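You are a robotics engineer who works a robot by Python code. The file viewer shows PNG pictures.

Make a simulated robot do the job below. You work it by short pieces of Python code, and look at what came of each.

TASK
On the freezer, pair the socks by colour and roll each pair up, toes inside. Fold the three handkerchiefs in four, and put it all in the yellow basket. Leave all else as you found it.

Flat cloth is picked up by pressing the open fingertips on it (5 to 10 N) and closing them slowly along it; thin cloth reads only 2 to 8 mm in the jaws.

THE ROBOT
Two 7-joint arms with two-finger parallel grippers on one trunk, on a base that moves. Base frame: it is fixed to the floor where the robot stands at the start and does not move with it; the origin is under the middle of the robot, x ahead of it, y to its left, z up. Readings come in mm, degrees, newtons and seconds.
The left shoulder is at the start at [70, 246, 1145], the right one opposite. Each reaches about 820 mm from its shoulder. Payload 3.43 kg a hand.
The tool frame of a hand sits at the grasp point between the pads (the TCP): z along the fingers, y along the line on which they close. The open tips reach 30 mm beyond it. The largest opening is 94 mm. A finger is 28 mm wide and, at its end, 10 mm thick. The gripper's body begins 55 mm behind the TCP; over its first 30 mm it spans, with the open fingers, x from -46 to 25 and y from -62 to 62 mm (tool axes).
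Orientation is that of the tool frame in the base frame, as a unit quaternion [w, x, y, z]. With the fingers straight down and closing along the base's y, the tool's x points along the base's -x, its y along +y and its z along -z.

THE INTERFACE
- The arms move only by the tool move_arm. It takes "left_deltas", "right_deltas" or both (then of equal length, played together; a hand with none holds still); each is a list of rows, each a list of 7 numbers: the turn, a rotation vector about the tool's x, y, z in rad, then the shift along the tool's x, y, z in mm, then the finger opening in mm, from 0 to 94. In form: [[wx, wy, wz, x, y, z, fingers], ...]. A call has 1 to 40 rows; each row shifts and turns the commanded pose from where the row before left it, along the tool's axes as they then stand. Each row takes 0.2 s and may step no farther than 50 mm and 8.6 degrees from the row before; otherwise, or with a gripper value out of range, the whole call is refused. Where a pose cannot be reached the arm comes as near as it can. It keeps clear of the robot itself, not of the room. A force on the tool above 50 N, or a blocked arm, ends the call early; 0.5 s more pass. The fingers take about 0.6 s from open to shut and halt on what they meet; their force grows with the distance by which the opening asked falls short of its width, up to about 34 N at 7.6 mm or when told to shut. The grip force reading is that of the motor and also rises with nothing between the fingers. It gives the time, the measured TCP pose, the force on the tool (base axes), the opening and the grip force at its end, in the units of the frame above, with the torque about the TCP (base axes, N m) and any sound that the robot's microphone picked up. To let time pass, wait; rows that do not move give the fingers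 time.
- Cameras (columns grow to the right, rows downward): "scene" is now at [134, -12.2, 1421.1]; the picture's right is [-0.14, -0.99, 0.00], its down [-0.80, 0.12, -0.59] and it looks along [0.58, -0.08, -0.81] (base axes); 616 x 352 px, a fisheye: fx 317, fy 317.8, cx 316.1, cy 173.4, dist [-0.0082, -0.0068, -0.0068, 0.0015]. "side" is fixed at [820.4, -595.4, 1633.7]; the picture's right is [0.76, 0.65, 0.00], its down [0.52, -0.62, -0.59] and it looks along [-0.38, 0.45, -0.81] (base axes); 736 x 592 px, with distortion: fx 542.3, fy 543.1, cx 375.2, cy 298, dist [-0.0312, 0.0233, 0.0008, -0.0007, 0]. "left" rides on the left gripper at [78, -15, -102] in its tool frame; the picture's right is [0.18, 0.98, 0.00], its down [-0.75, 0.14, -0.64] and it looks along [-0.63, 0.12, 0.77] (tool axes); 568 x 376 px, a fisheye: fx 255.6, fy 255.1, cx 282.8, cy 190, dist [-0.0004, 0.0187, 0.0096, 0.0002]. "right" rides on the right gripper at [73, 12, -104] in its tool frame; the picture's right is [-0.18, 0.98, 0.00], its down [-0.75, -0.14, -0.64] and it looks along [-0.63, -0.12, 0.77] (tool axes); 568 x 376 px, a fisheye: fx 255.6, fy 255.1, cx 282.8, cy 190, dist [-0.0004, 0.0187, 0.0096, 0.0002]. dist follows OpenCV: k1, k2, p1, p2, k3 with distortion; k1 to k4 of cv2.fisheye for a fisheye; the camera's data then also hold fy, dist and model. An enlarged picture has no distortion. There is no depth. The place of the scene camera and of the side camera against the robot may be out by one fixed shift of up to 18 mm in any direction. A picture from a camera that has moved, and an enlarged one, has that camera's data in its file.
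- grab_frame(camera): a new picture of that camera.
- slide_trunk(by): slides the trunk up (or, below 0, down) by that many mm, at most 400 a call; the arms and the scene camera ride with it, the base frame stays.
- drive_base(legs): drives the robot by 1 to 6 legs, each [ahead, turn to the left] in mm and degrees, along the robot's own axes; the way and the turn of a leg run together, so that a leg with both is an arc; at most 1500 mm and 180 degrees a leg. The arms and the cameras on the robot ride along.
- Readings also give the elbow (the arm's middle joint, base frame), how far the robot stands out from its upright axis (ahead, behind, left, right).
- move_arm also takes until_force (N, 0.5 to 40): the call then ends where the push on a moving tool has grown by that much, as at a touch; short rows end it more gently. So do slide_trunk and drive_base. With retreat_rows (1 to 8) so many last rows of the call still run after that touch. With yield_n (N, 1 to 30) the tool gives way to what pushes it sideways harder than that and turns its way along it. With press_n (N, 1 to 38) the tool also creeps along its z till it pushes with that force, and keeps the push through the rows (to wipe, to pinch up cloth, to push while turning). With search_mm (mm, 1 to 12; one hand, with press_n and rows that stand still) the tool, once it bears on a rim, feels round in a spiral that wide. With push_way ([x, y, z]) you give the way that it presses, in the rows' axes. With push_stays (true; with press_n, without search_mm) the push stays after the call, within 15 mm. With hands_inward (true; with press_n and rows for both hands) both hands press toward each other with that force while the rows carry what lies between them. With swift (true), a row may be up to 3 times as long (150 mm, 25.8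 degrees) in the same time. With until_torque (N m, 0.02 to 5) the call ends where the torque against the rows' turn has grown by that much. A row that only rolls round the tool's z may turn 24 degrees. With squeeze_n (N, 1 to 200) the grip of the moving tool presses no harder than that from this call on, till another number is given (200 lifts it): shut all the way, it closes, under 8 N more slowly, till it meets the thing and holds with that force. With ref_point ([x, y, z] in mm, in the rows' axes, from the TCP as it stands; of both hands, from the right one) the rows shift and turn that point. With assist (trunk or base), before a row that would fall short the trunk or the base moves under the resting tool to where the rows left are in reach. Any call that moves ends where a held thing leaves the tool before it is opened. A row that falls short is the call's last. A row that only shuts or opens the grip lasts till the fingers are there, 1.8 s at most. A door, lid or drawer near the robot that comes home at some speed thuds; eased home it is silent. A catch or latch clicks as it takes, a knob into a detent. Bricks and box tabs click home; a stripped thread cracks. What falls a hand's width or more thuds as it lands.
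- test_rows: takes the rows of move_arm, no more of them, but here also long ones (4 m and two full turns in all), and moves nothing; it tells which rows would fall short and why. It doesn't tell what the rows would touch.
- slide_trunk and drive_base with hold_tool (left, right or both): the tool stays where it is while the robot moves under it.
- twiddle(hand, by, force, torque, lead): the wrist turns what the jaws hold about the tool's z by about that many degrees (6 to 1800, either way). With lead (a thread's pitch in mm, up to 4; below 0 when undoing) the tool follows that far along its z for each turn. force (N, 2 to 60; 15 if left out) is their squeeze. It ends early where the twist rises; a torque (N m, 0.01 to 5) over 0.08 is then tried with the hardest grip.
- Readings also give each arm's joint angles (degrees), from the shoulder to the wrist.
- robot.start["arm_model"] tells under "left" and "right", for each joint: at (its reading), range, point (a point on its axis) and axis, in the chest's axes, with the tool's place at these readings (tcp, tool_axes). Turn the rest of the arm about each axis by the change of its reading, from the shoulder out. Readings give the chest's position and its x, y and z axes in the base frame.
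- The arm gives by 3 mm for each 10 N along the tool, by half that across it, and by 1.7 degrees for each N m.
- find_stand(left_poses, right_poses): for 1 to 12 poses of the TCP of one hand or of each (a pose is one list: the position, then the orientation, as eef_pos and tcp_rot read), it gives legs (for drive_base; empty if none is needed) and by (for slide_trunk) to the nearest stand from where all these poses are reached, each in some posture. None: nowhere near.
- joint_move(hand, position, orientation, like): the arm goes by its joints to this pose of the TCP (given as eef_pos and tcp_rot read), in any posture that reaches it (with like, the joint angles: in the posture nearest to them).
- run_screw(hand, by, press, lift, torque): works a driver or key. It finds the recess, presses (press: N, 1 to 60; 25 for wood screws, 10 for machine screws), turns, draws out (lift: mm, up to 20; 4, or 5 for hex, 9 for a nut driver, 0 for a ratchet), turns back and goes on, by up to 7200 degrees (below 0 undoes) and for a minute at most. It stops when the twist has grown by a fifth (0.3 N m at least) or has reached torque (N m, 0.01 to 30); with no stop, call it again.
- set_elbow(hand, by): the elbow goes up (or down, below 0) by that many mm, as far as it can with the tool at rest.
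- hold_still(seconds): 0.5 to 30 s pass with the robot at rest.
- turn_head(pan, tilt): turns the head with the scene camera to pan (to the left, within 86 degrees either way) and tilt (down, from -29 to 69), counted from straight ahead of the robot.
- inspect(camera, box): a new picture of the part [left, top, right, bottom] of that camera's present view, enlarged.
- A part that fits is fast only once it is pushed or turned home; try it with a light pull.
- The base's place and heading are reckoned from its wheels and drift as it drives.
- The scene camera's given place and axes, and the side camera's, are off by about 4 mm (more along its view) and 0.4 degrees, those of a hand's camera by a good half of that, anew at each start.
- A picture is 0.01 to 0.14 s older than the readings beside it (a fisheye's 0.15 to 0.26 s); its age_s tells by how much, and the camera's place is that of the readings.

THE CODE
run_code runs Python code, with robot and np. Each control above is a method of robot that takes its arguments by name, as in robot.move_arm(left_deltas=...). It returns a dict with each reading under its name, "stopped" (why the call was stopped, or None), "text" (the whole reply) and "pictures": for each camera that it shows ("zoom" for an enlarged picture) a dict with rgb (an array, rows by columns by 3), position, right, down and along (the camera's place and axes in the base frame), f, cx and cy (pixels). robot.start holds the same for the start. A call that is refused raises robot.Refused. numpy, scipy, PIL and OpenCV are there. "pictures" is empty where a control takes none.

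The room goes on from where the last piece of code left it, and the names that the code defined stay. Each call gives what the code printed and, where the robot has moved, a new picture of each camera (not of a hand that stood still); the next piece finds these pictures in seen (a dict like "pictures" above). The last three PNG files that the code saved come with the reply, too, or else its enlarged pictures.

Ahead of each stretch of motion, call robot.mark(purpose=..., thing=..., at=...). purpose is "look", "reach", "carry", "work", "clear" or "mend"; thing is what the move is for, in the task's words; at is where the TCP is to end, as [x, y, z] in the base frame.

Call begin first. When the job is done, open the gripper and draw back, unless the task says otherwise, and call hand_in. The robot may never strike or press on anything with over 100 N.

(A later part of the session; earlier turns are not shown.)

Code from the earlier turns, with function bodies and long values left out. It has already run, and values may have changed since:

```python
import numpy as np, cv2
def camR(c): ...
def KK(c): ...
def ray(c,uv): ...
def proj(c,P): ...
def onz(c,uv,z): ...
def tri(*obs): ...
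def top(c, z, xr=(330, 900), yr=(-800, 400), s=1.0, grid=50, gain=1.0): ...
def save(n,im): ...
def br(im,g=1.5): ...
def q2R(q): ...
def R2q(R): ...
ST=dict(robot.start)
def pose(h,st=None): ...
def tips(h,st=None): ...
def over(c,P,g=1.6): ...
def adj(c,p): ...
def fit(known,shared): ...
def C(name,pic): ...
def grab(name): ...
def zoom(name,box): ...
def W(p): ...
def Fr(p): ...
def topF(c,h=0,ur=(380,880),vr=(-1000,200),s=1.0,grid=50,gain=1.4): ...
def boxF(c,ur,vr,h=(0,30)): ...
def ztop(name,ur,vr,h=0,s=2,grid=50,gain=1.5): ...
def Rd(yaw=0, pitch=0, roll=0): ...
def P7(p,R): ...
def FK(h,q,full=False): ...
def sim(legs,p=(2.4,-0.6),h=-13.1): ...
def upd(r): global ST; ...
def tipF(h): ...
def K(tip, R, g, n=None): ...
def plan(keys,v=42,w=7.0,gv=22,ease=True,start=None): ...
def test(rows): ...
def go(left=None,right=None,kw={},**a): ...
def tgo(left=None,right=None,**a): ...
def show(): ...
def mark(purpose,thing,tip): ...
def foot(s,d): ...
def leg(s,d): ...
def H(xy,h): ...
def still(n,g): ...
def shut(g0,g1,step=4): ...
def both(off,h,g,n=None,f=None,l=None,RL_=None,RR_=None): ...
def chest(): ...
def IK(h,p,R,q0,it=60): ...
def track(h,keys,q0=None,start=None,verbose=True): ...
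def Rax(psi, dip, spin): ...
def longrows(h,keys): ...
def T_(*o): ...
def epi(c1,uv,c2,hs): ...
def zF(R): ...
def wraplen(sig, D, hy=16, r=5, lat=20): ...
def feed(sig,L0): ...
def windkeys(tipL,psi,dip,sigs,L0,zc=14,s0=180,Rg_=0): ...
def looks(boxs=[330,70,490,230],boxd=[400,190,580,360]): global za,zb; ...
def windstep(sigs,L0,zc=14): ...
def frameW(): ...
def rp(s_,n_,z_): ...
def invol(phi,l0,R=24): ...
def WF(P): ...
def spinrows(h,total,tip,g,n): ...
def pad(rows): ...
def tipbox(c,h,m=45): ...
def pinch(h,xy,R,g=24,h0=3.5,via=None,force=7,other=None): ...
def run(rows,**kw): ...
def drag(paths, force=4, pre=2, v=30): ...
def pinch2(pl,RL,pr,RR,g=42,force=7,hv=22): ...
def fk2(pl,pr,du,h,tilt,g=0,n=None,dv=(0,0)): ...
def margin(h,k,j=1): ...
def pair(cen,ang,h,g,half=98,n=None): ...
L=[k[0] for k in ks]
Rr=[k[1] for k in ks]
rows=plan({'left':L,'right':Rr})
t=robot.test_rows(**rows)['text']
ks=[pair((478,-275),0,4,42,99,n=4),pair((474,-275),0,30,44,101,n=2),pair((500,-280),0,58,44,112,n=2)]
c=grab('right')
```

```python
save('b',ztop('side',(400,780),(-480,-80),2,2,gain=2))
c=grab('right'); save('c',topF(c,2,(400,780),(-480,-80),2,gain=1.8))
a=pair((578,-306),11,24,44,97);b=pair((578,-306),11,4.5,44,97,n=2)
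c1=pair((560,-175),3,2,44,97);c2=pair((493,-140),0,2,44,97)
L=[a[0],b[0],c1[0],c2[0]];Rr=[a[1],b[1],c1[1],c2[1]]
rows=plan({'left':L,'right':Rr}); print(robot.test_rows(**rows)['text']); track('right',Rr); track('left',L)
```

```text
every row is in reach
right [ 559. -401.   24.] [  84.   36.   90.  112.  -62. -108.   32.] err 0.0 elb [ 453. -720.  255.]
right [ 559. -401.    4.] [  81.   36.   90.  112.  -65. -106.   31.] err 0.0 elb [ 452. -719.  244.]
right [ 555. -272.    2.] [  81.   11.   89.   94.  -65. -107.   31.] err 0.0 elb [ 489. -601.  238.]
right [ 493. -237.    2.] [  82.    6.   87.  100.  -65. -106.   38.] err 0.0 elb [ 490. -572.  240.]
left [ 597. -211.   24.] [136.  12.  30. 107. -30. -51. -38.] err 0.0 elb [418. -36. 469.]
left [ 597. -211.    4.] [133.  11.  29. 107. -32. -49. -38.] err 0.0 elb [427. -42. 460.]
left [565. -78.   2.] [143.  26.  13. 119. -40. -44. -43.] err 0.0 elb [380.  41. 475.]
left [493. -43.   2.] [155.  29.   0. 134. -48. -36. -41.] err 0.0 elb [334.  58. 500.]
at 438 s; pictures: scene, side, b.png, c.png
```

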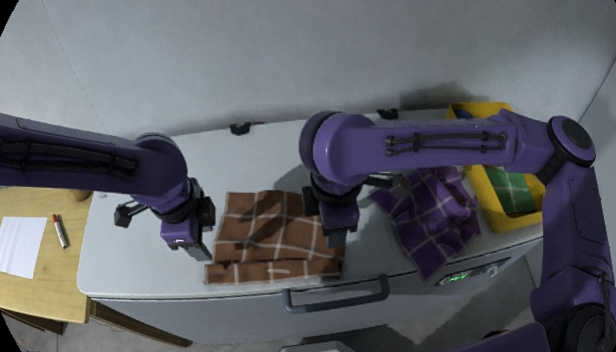

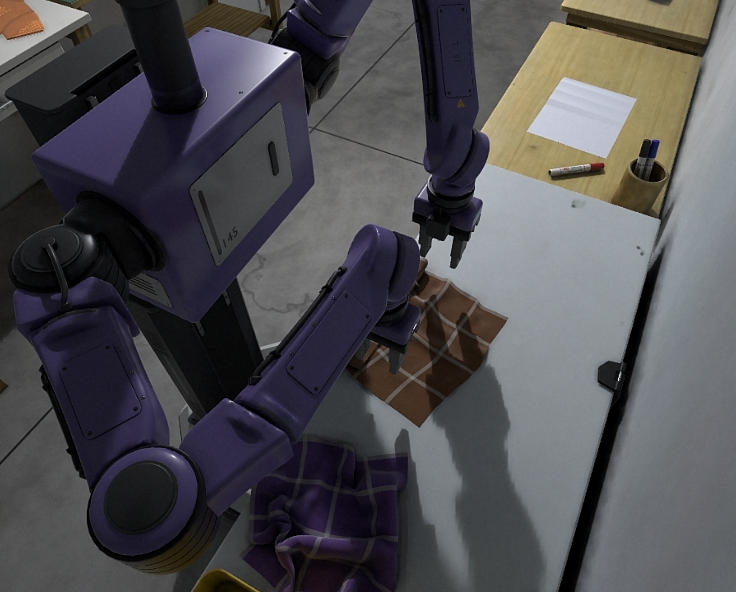

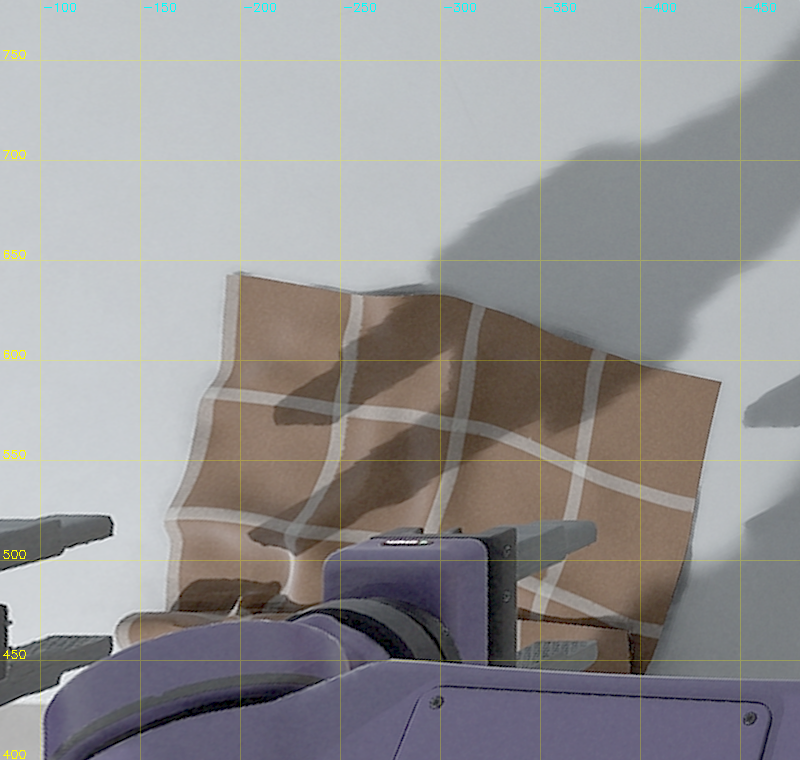

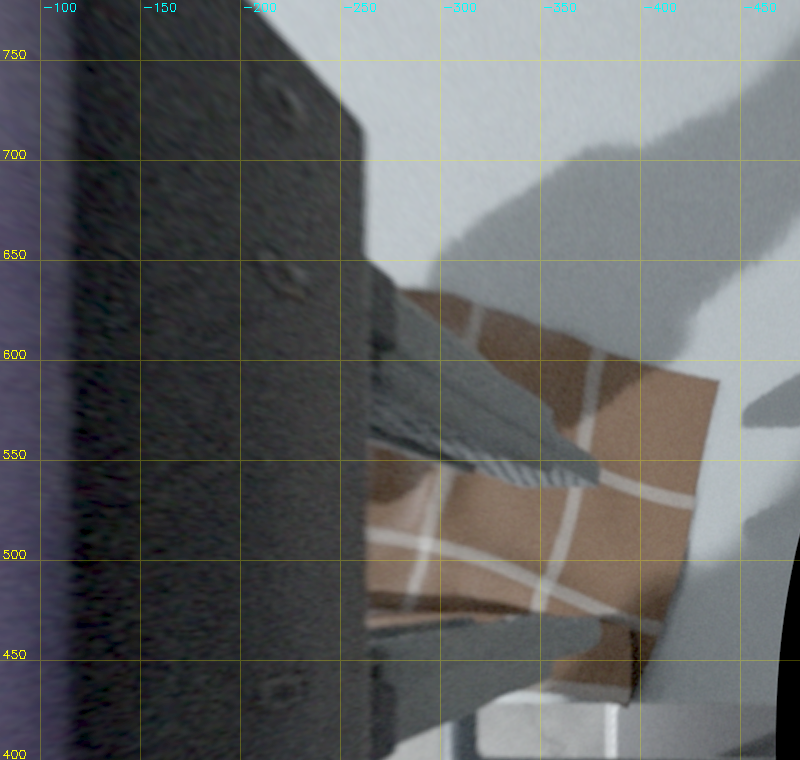

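```python
a=pair((572,-308),12,26,44,97);b=pair((572,-308),12,4.5,44,97,n=2)
mark('mend','brown handkerchief',(493,-237,2))
go(left=[a[0],b[0]],right=[a[1],b[1]])
def dragpair(path,g,half=97,**kw):
    P={'left':[],'right':[]}
    for cen,ang in path:
        l,r=pair(cen,ang,2,g,half)
        for h,k in (('left',l),('right',r)): P[h].append((Fr(k['p']+30*k['R'][:,2])[:2],k['R'],g))
    return drag(P,**kw)
dragpair([((562,-180),4),((493,-138),0)],44,force=5,pre=3,v=26); show()
save('a',ztop('scene',(330,660),(-340,60),2,2.2,gain=1.6))
save('b',br(zoom('scene',[110,220,310,350])['rgb'],1.4))
```

```text
left tip [492.9 -41.8   1.2] z [ 0.  0. -1.] y [1. 0. 0.] gap 44.2 gf 0.0 F [1.5, -1.9, 5.6] q [154.6, 26.0, -0.8, 133.8, -45.5, -33.4, -43.8] elb [337.  46. 505.]
right tip [ 494.5 -235.7    1.3] z [ 0. -0. -1.] y [-1.  0. -0.] gap 44.2 gf 0.4 F [4.8, -2.5, 5.4] q [86.4, 4.9, 83.2, 98.9, -63.7, -100.8, 36.2] elb [ 493. -568.  261.]
t 442.9 stopped None chest [201.2, -291.1, 1147.9]
at 444 s; pictures: scene, right, left, side, a.png, b.png
```

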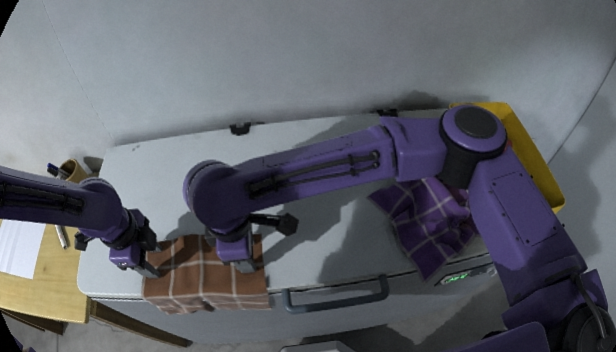

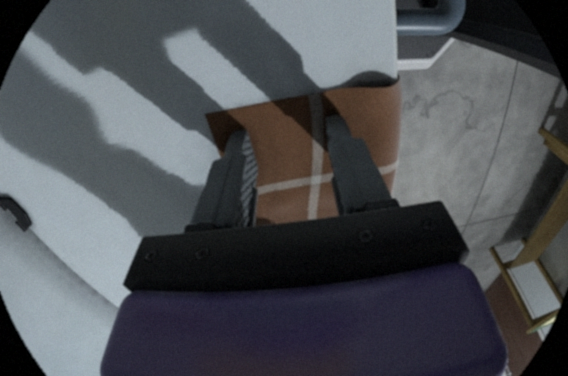

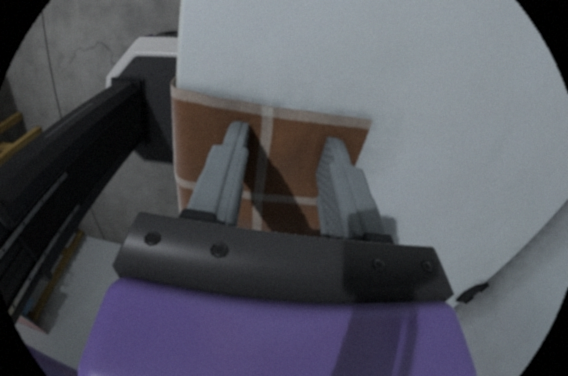

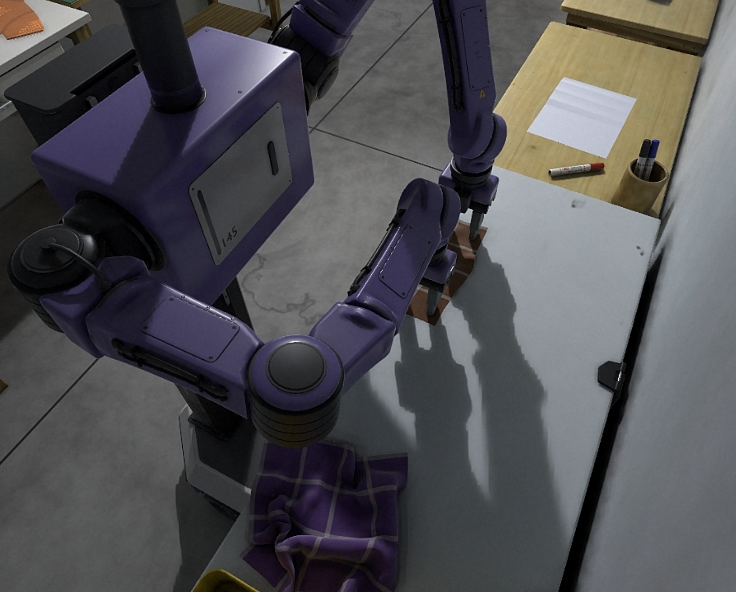

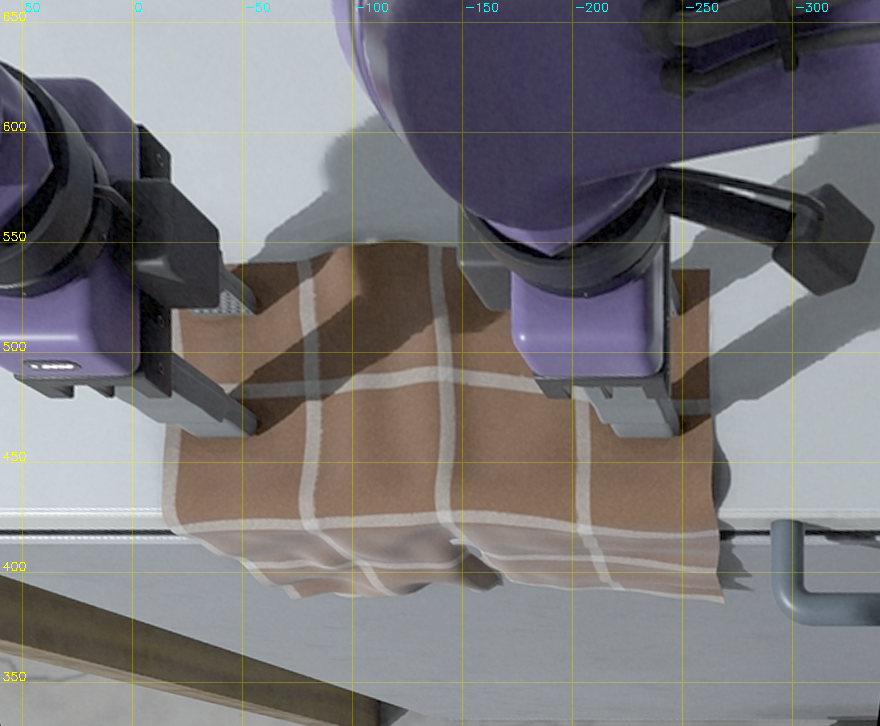

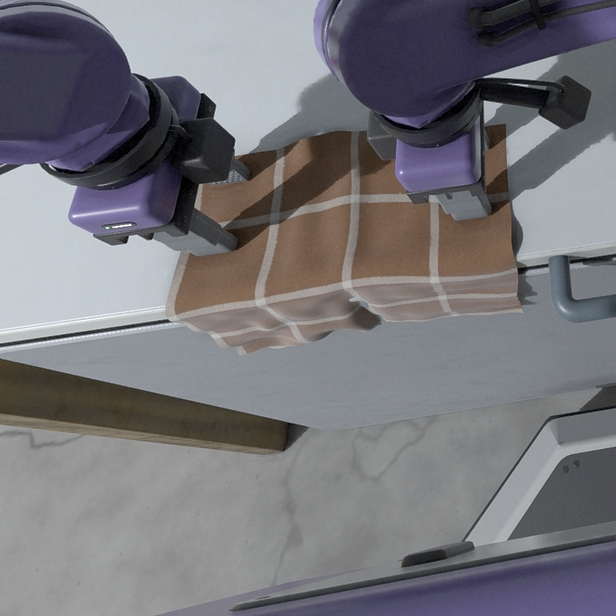

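```python
mark('mend','brown handkerchief',(662,-322,2))
dragpair([((600,-145),0),((662,-225),0)],44,half=97.5,force=5,pre=1,v=24); show()
save('a',ztop('scene',(400,760),(-420,-40),2,2.2,gain=1.6))
save('b',ztop('side',(400,760),(-420,-40),2,2.2,gain=2))
```

```text
left tip [ 660.5 -126.8    1.1] z [ 0.  0. -1.] y [1. 0. 0.] gap 44.2 gf 0.1 F [-0.2, 0.3, 6.1] q [129.3, 15.8, 21.3, 94.5, -24.9, -52.8, -44.5] elb [434. -12. 440.]
right tip [ 660.  -320.9    1.7] z [-0.    0.01 -1.  ] y [-1.  0.  0.] gap 44.1 gf 0.0 F [3.6, -1.0, 6.4] q [87.4, 12.6, 83.2, 76.4, -60.3, -98.6, 4.5] elb [ 491. -607.  267.]
t 446.7 stopped None chest [200.3, -291.1, 1147.9]
at 447 s; pictures: scene, right, left, side, a.png, b.png
```

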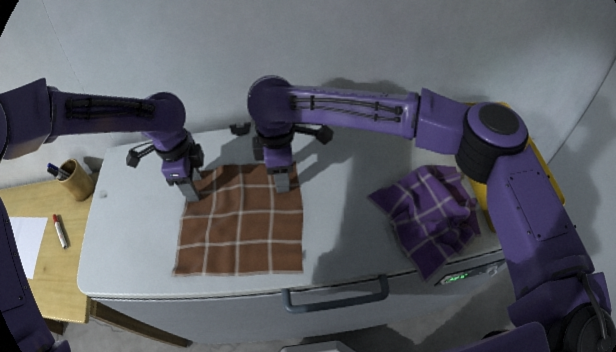

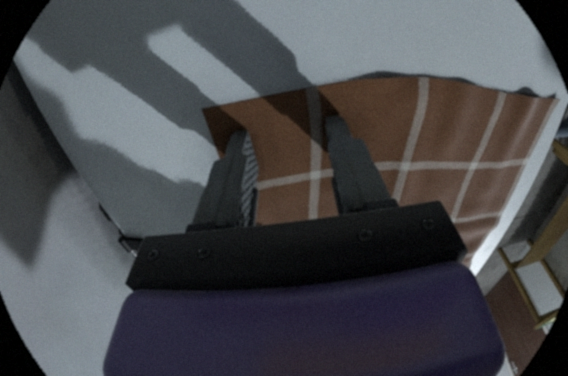

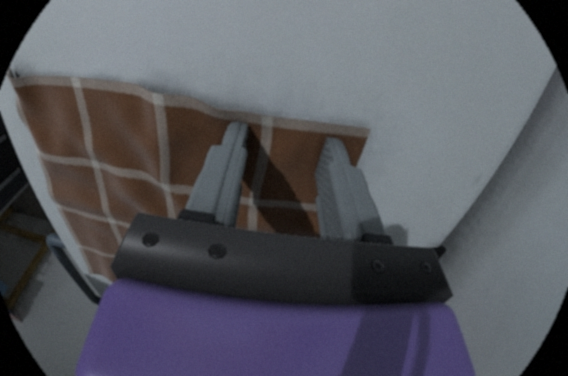

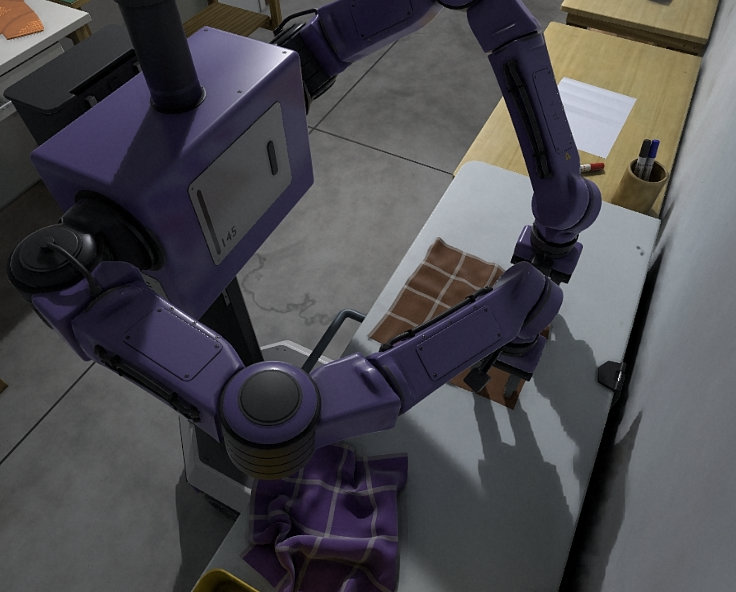

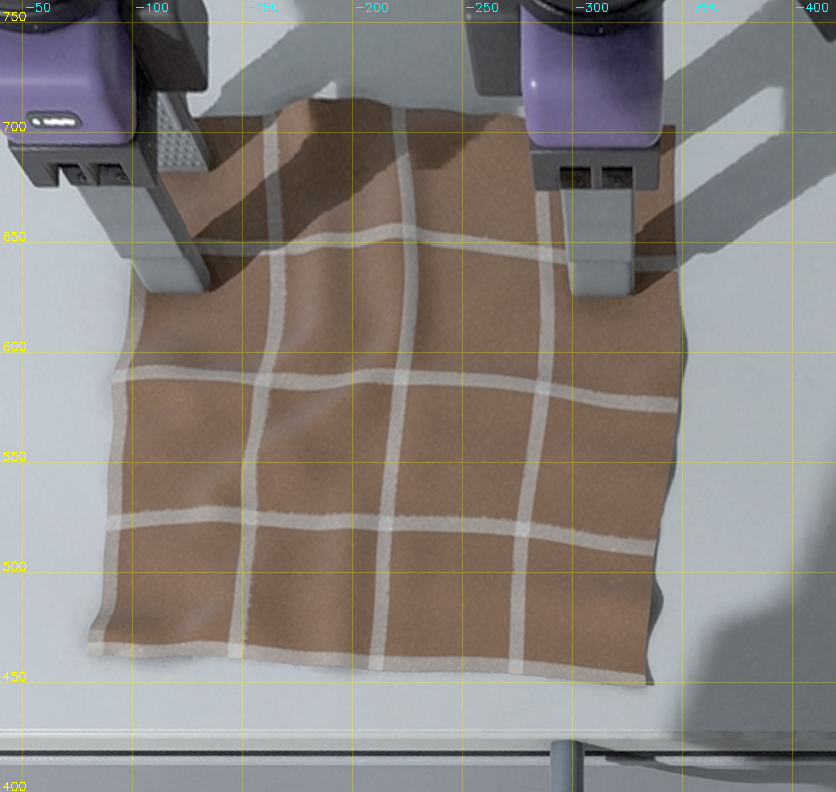

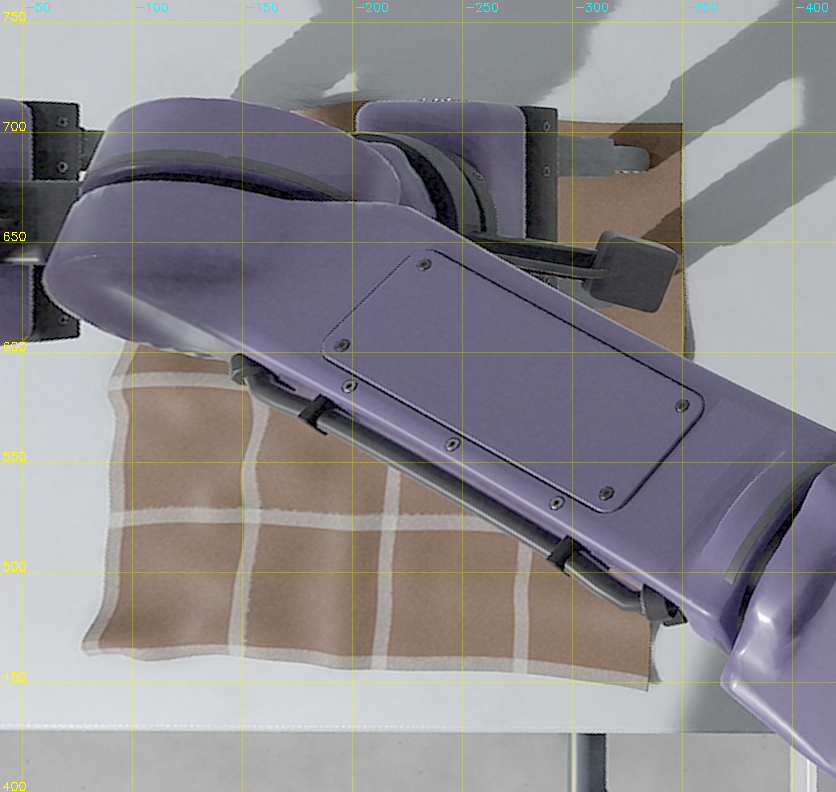

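```python
save('a',br(zoom('scene',[158,250,208,290])['rgb'],1.4))
save('b',br(zoom('left',[0,40,80,120])['rgb'],1.5))
c=grab('left'); A=topF(c,1,(540,640),(-190,-70),5,grid=10,gain=1.5)
c=grab('right'); B=topF(c,1,(540,640),(-370,-250),5,grid=10,gain=1.6)
save('c',np.concatenate([A,B],1))
```

```text
at 447 s; pictures: a.png, b.png, c.png
```

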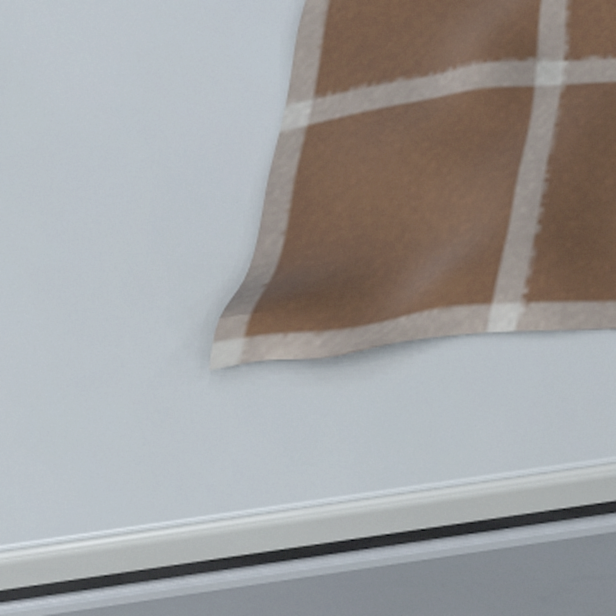

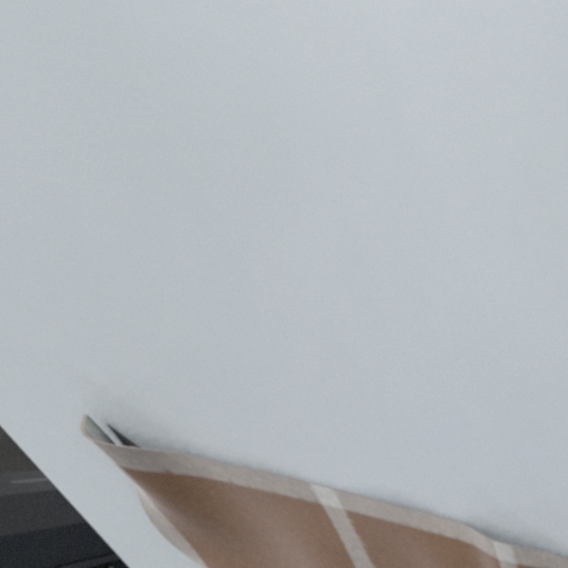

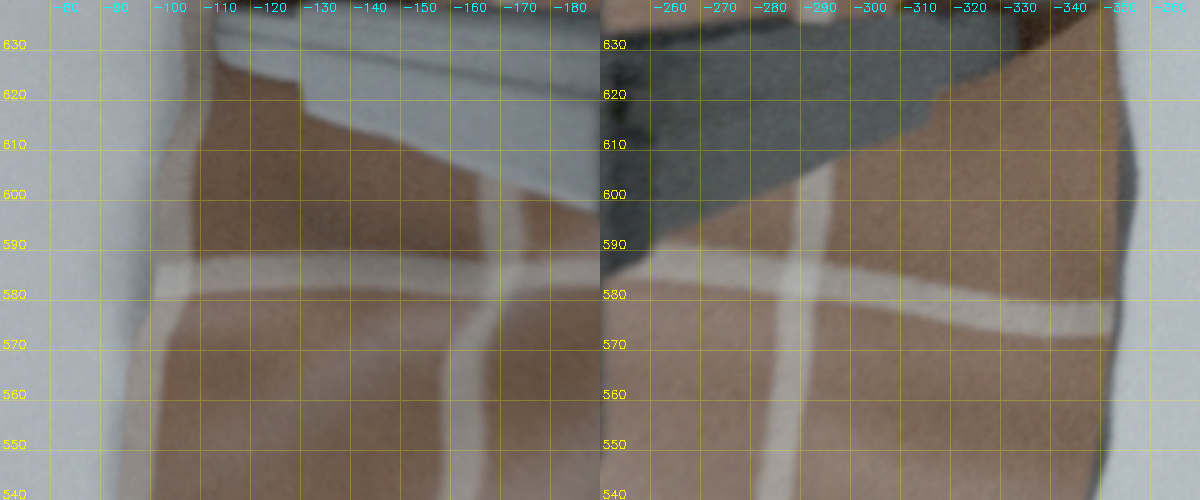

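```python
a=pair((655,-224),0,16,44,97.5,n=1.5);b=pair((585,-222.5),2.5,20,44,98.5,n=3);c_=pair((579.7,-222.5),2.5,4.5,44,98.5,n=2)
mark('reach','brown handkerchief',(575,-321,2))
go(left=[a[0],b[0],c_[0]],right=[a[1],b[1],c_[1]]); show()
c=grab('left'); A=topF(c,1,(530,640),(-190,-70),5,grid=10,gain=1.5)
c=grab('right'); B=topF(c,1,(530,640),(-370,-250),5,grid=10,gain=1.6)
save('c',np.concatenate([A,B],1))
```

```text
left tip [ 584.7 -123.5    2.1] z [-0.   -0.01 -1.  ] y [ 1.   -0.05 -0.  ] gap 44.2 gf 0.1 F [0.7, -1.5, -0.3] q [139.6, 17.8, 17.2, 113.8, -31.4, -43.2, -43.2] elb [401.  -0. 476.]
right tip [ 576.3 -322.     1.8] z [-0. -0. -1.] y [-1.    0.04  0.  ] gap 44.1 gf 0.0 F [3.1, -1.8, 0.1] q [90.1, 19.1, 80.4, 97.9, -61.6, -96.8, 21.0] elb [ 486. -640.  278.]
t 448.8 stopped None chest [201.7, -290.3, 1146.8]
at 449 s; pictures: scene, right, left, side, c.png
```

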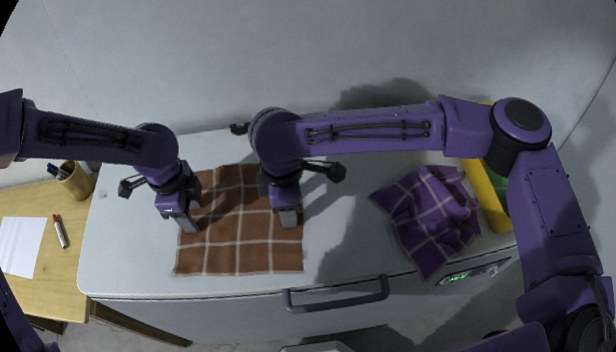

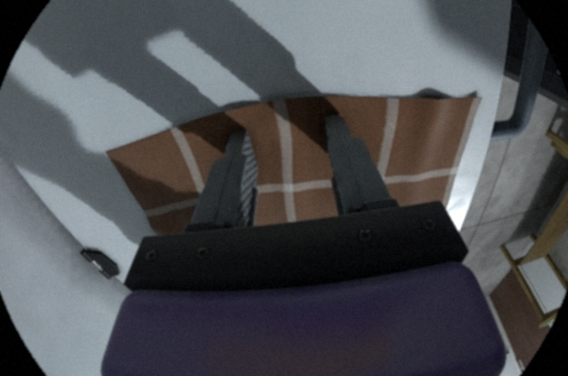

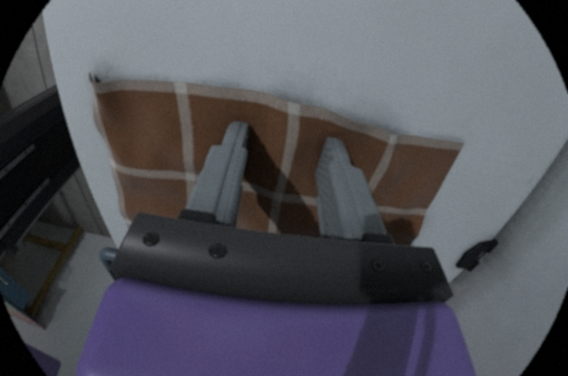

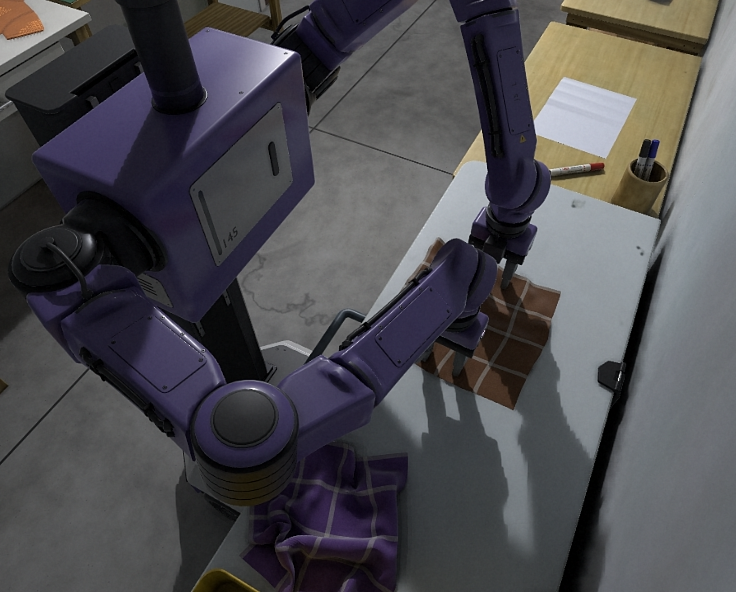

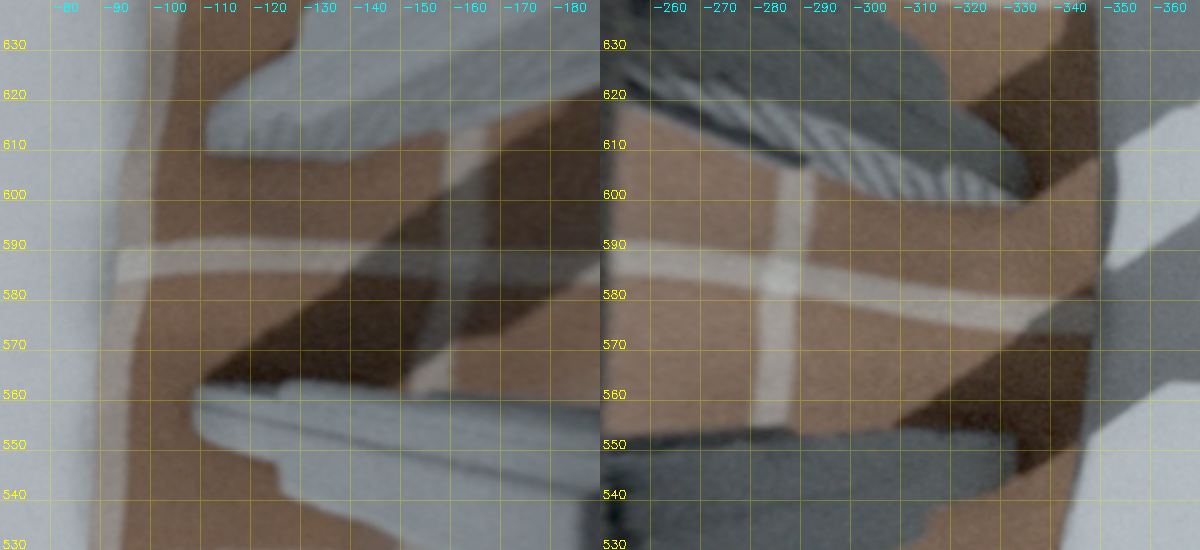

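```python
def pairT(cen,ang,h,g,half=98,n=None,tilt=0):
    # tilt>0: tips point away from the robot
    d=np.array([np.sin(np.radians(ang)),np.cos(np.radians(ang))]);cen=np.array(cen,float)
    return K(H(cen+half*d,h),Rd(-90-ang,0,tilt),g,n),K(H(cen-half*d,h),Rd(90-ang,0,-tilt),g,n)
def foldkeys(cen,ang,half,back=75,fwd=38,tilt=-15):
    nn=np.array([np.cos(np.radians(ang)),-np.sin(np.radians(ang))]);cen=np.array(cen,float)
    P=lambda s,h,t,n:pairT(cen+s*nn,ang,h,0,half,n,t)
    return [P(-6,65,0,4),P(-back,136,0,4),P(-back+22,114,tilt*0.3,3),P(fwd-42,52,tilt*0.8,4),P(fwd,13,tilt,4)]
mark('work','brown handkerchief',(576,-322,2))
rs=still(3,44)+shut(44,0,3.5)+still(1,0)
run({'left_deltas':rs,'right_deltas':rs},press_n=7); show()
cen=(tipF('left')[:2]+tipF('right')[:2])/2; half=np.linalg.norm(tipF('left')[:2]-tipF('right')[:2])/2+0.7
ks=foldkeys(cen,2.5,half); rows=plan({'left':[k[0] for k in ks],'right':[k[1] for k in ks]}); t=robot.test_rows(**rows)['text']; print(t)
if 'every row' in t and max(ST['left_finger_gap'],ST['right_finger_gap'])<4 and min(ST['left_finger_gap'],ST['right_finger_gap'])>1:
    mark('work','brown handkerchief',(614,-324,13))
    run(rows); show()
save('a',ztop('scene',(440,720),(-400,-50),2,2.5,gain=1.6))
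save('b',br(zoom('left',[130,60,360,230])['rgb'],1.5))
save('c',br(zoom('right',[220,60,450,230])['rgb'],1.7))
```

```text
left tip [ 584.  -124.4    1.1] z [ 0. -0. -1.] y [ 1.   -0.05  0.  ] gap 1.9 gf 23.9 F [0.6, -0.8, 6.7] q [139.5, 17.2, 17.1, 113.9, -31.7, -42.4, -43.1] elb [402.  -4. 476.]
right tip [ 575.9 -321.7    1.5] z [ 0. -0. -1.] y [-1.    0.04 -0.  ] gap 2.2 gf 12.1 F [3.2, -2.0, 7.1] q [90.6, 18.8, 79.7, 97.8, -61.7, -96.1, 20.8] elb [ 486. -639.  280.]
t 457.3 stopped None chest [200.3, -290.9, 1146.8]
every row is in reach
left tip [ 623.2 -124.6    8.8] z [-0.27  0.01 -0.96] y [ 0.96 -0.04 -0.27] gap 1.9 gf 23.8 F [-0.4, -1.5, -0.2] q [126.5, 15.6, 22.6, 89.0, -9.6, -72.9, -47.8] elb [442. -14. 428.]
right tip [ 614.  -324.     9.6] z [-0.26  0.01 -0.96] y [-0.96  0.04  0.26] gap 2.1 gf 12.1 F [3.7, -2.8, 0.4] q [88.2, 12.4, 82.5, 74.3, -41.6, -107.4, 7.6] elb [ 491. -606.  269.]
t 461.8 stopped None chest [201.8, -290.2, 1147.2]
at 462 s; pictures: scene, right, left, side, a.png, b.png, c.png
```

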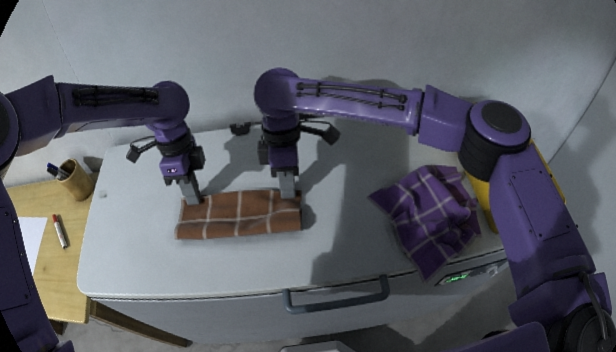

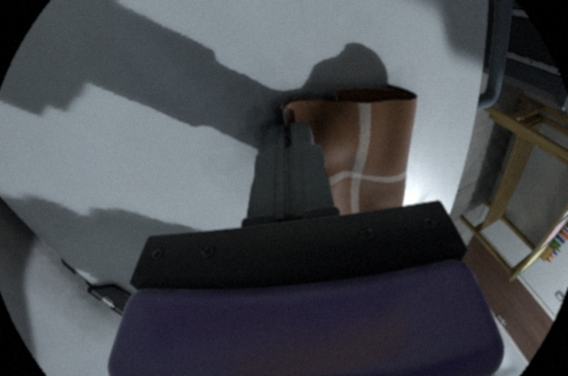

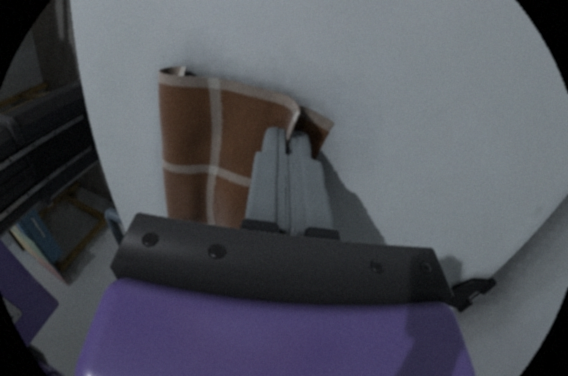

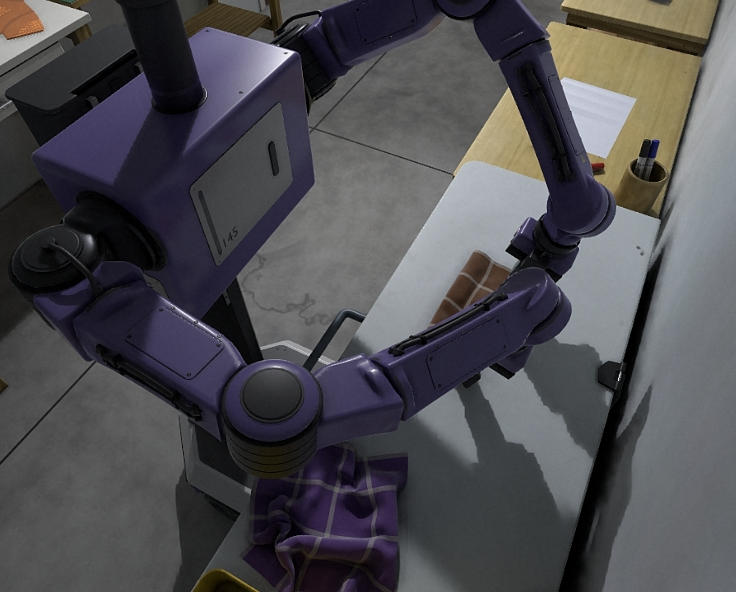

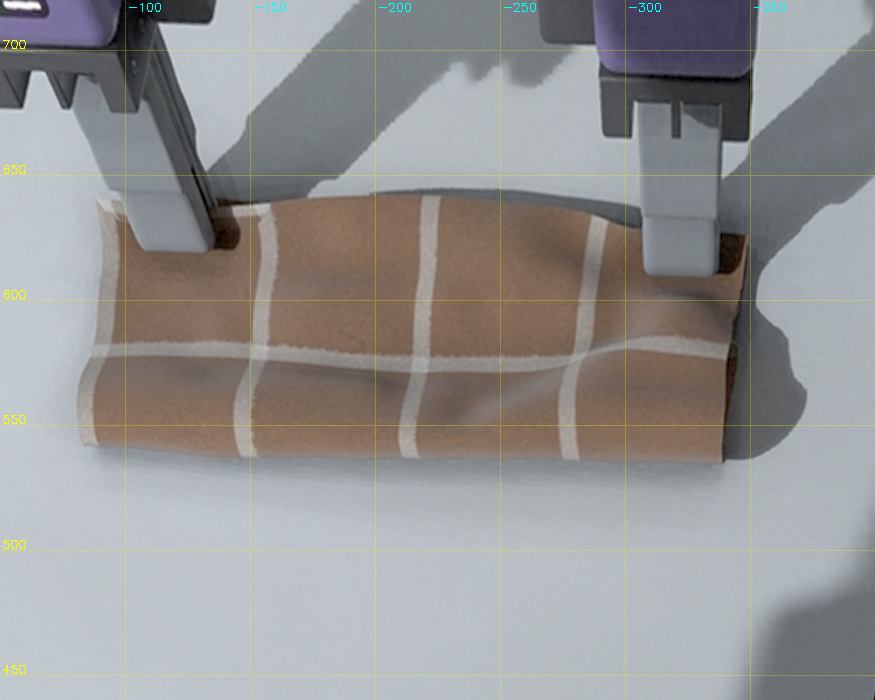

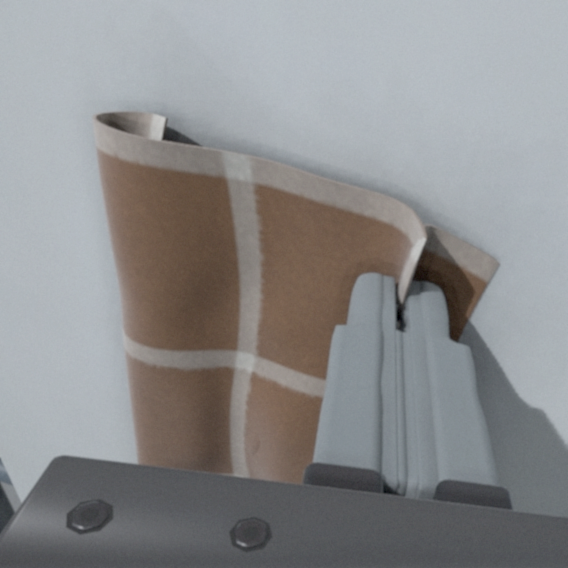

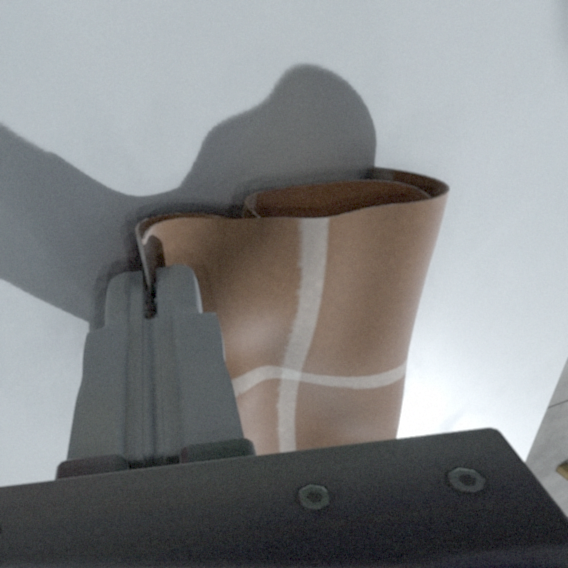

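```python
nn=np.array([np.cos(np.radians(2.5)),-np.sin(np.radians(2.5))])
P=lambda s,h,t,n,g=0:pairT(cen+s*nn,2.5,h,g,half,n,t)
ks=[P(-5,75,-8,4),P(-80,150,0,6)]
mark('mend','brown handkerchief',(496,-318,150))
go(left=[k[0] for k in ks],right=[k[1] for k in ks]); show()
save('a',br(zoom('scene',[110,150,330,320])['rgb'],1.3))
save('b',br(zoom('left',[180,40,400,230])['rgb'],1.5))
save('c',br(zoom('right',[180,40,400,230])['rgb'],1.7))
```

```text
left tip [ 503.7 -120.5  149.6] z [-0.    0.01 -1.  ] y [ 1.   -0.04 -0.  ] gap 1.9 gf 23.6 F [0.5, -1.0, -0.3] q [169.4, 33.3, 21.8, 130.3, -22.2, -70.2, -29.8] elb [271.  69. 521.]
right tip [ 495.8 -318.3  149.2] z [-0.   -0.01 -1.  ] y [-1.    0.05  0.  ] gap 2.2 gf 12.2 F [4.6, -1.4, -0.2] q [111.1, 21.5, 86.0, 112.1, -37.4, -104.8, 35.3] elb [ 465. -651.  381.]
t 464.7 stopped None chest [202.0, -290.2, 1146.9]
at 466 s; pictures: scene, right, left, side, a.png, b.png, c.png
```

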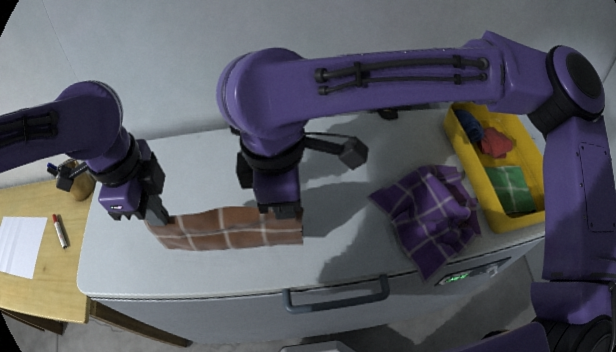

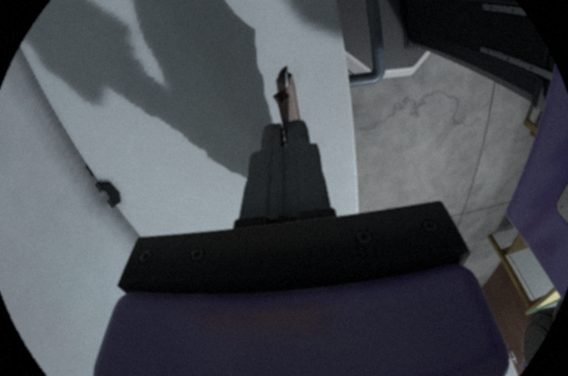

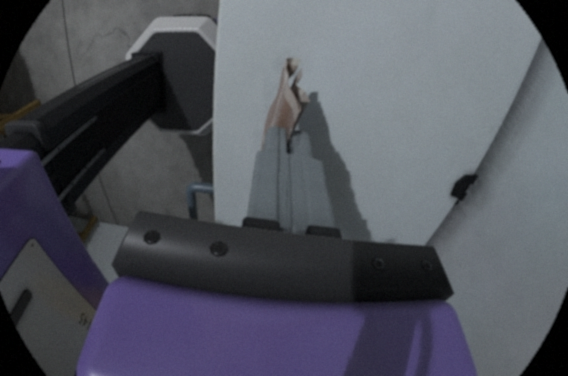

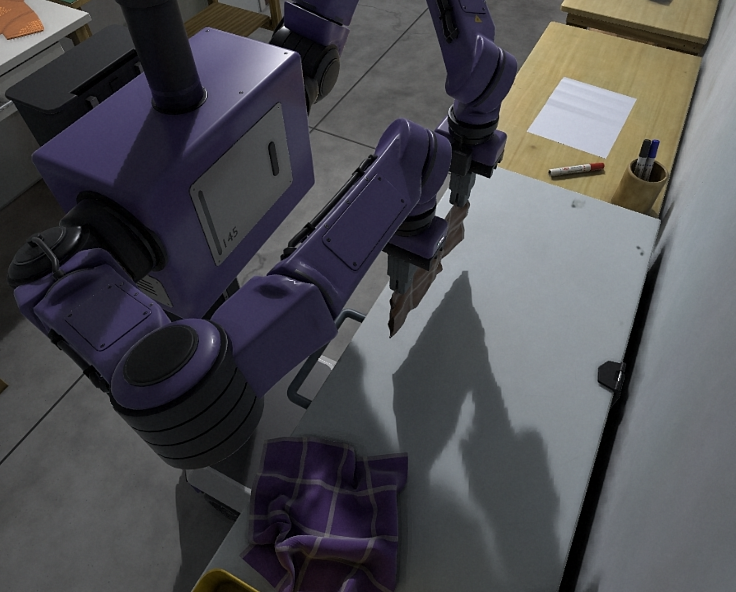

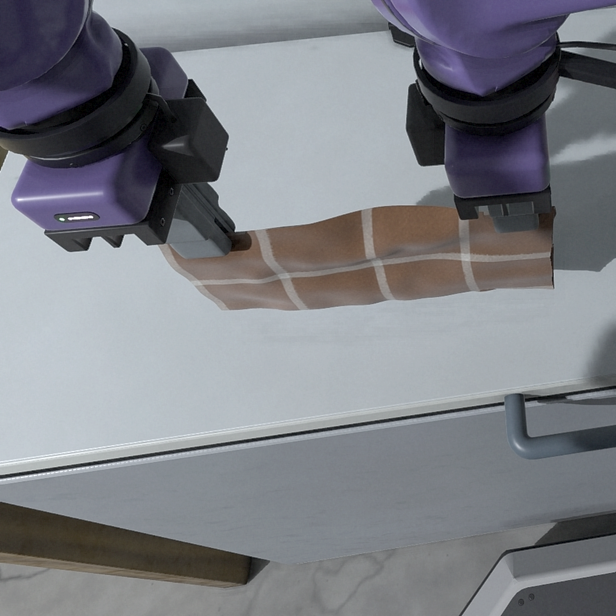

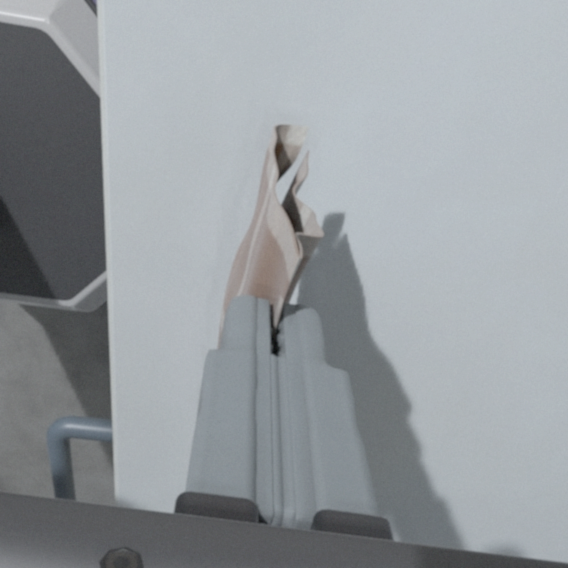

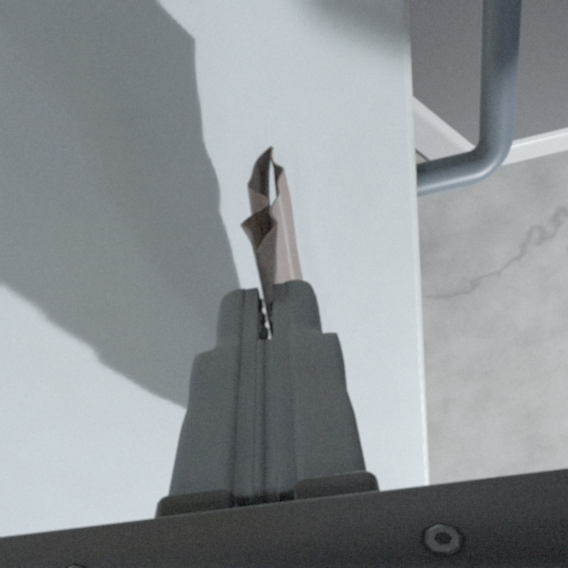

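```python
ks=[P(72,142,0,7)]
mark('work','brown handkerchief',(510,-319,13))
go(left=[k[0] for k in ks],right=[k[1] for k in ks])
ks=[P(55,118,3,2.5),P(22,94,8,2.5),P(-24,50,16,3.5),P(-64,15,22,4)]
rows=plan({'left':[k[0] for k in ks],'right':[k[1] for k in ks]}); t=robot.test_rows(**rows)['text']; print(t)
if 'every row' in t: run(rows); show()
save('a',ztop('side',(440,720),(-400,-50),2,2.5,gain=2))
save('b',br(zoom('left',[240,60,470,230])['rgb'],1.5))
save('c',br(zoom('right',[110,60,340,230])['rgb'],1.7))
```

```text
left hand would fall short: row 14 (row 14: joint 4 at its end (1 is at the shoulder); short by 4.0 mm and 1.0 degrees; the last pose is in reach with the trunk moved by 50.0 mm; with assist the robot looks for a place from which the rows are in reach)
at 469 s; pictures: scene, right, left, side, a.png, b.png, c.png
```

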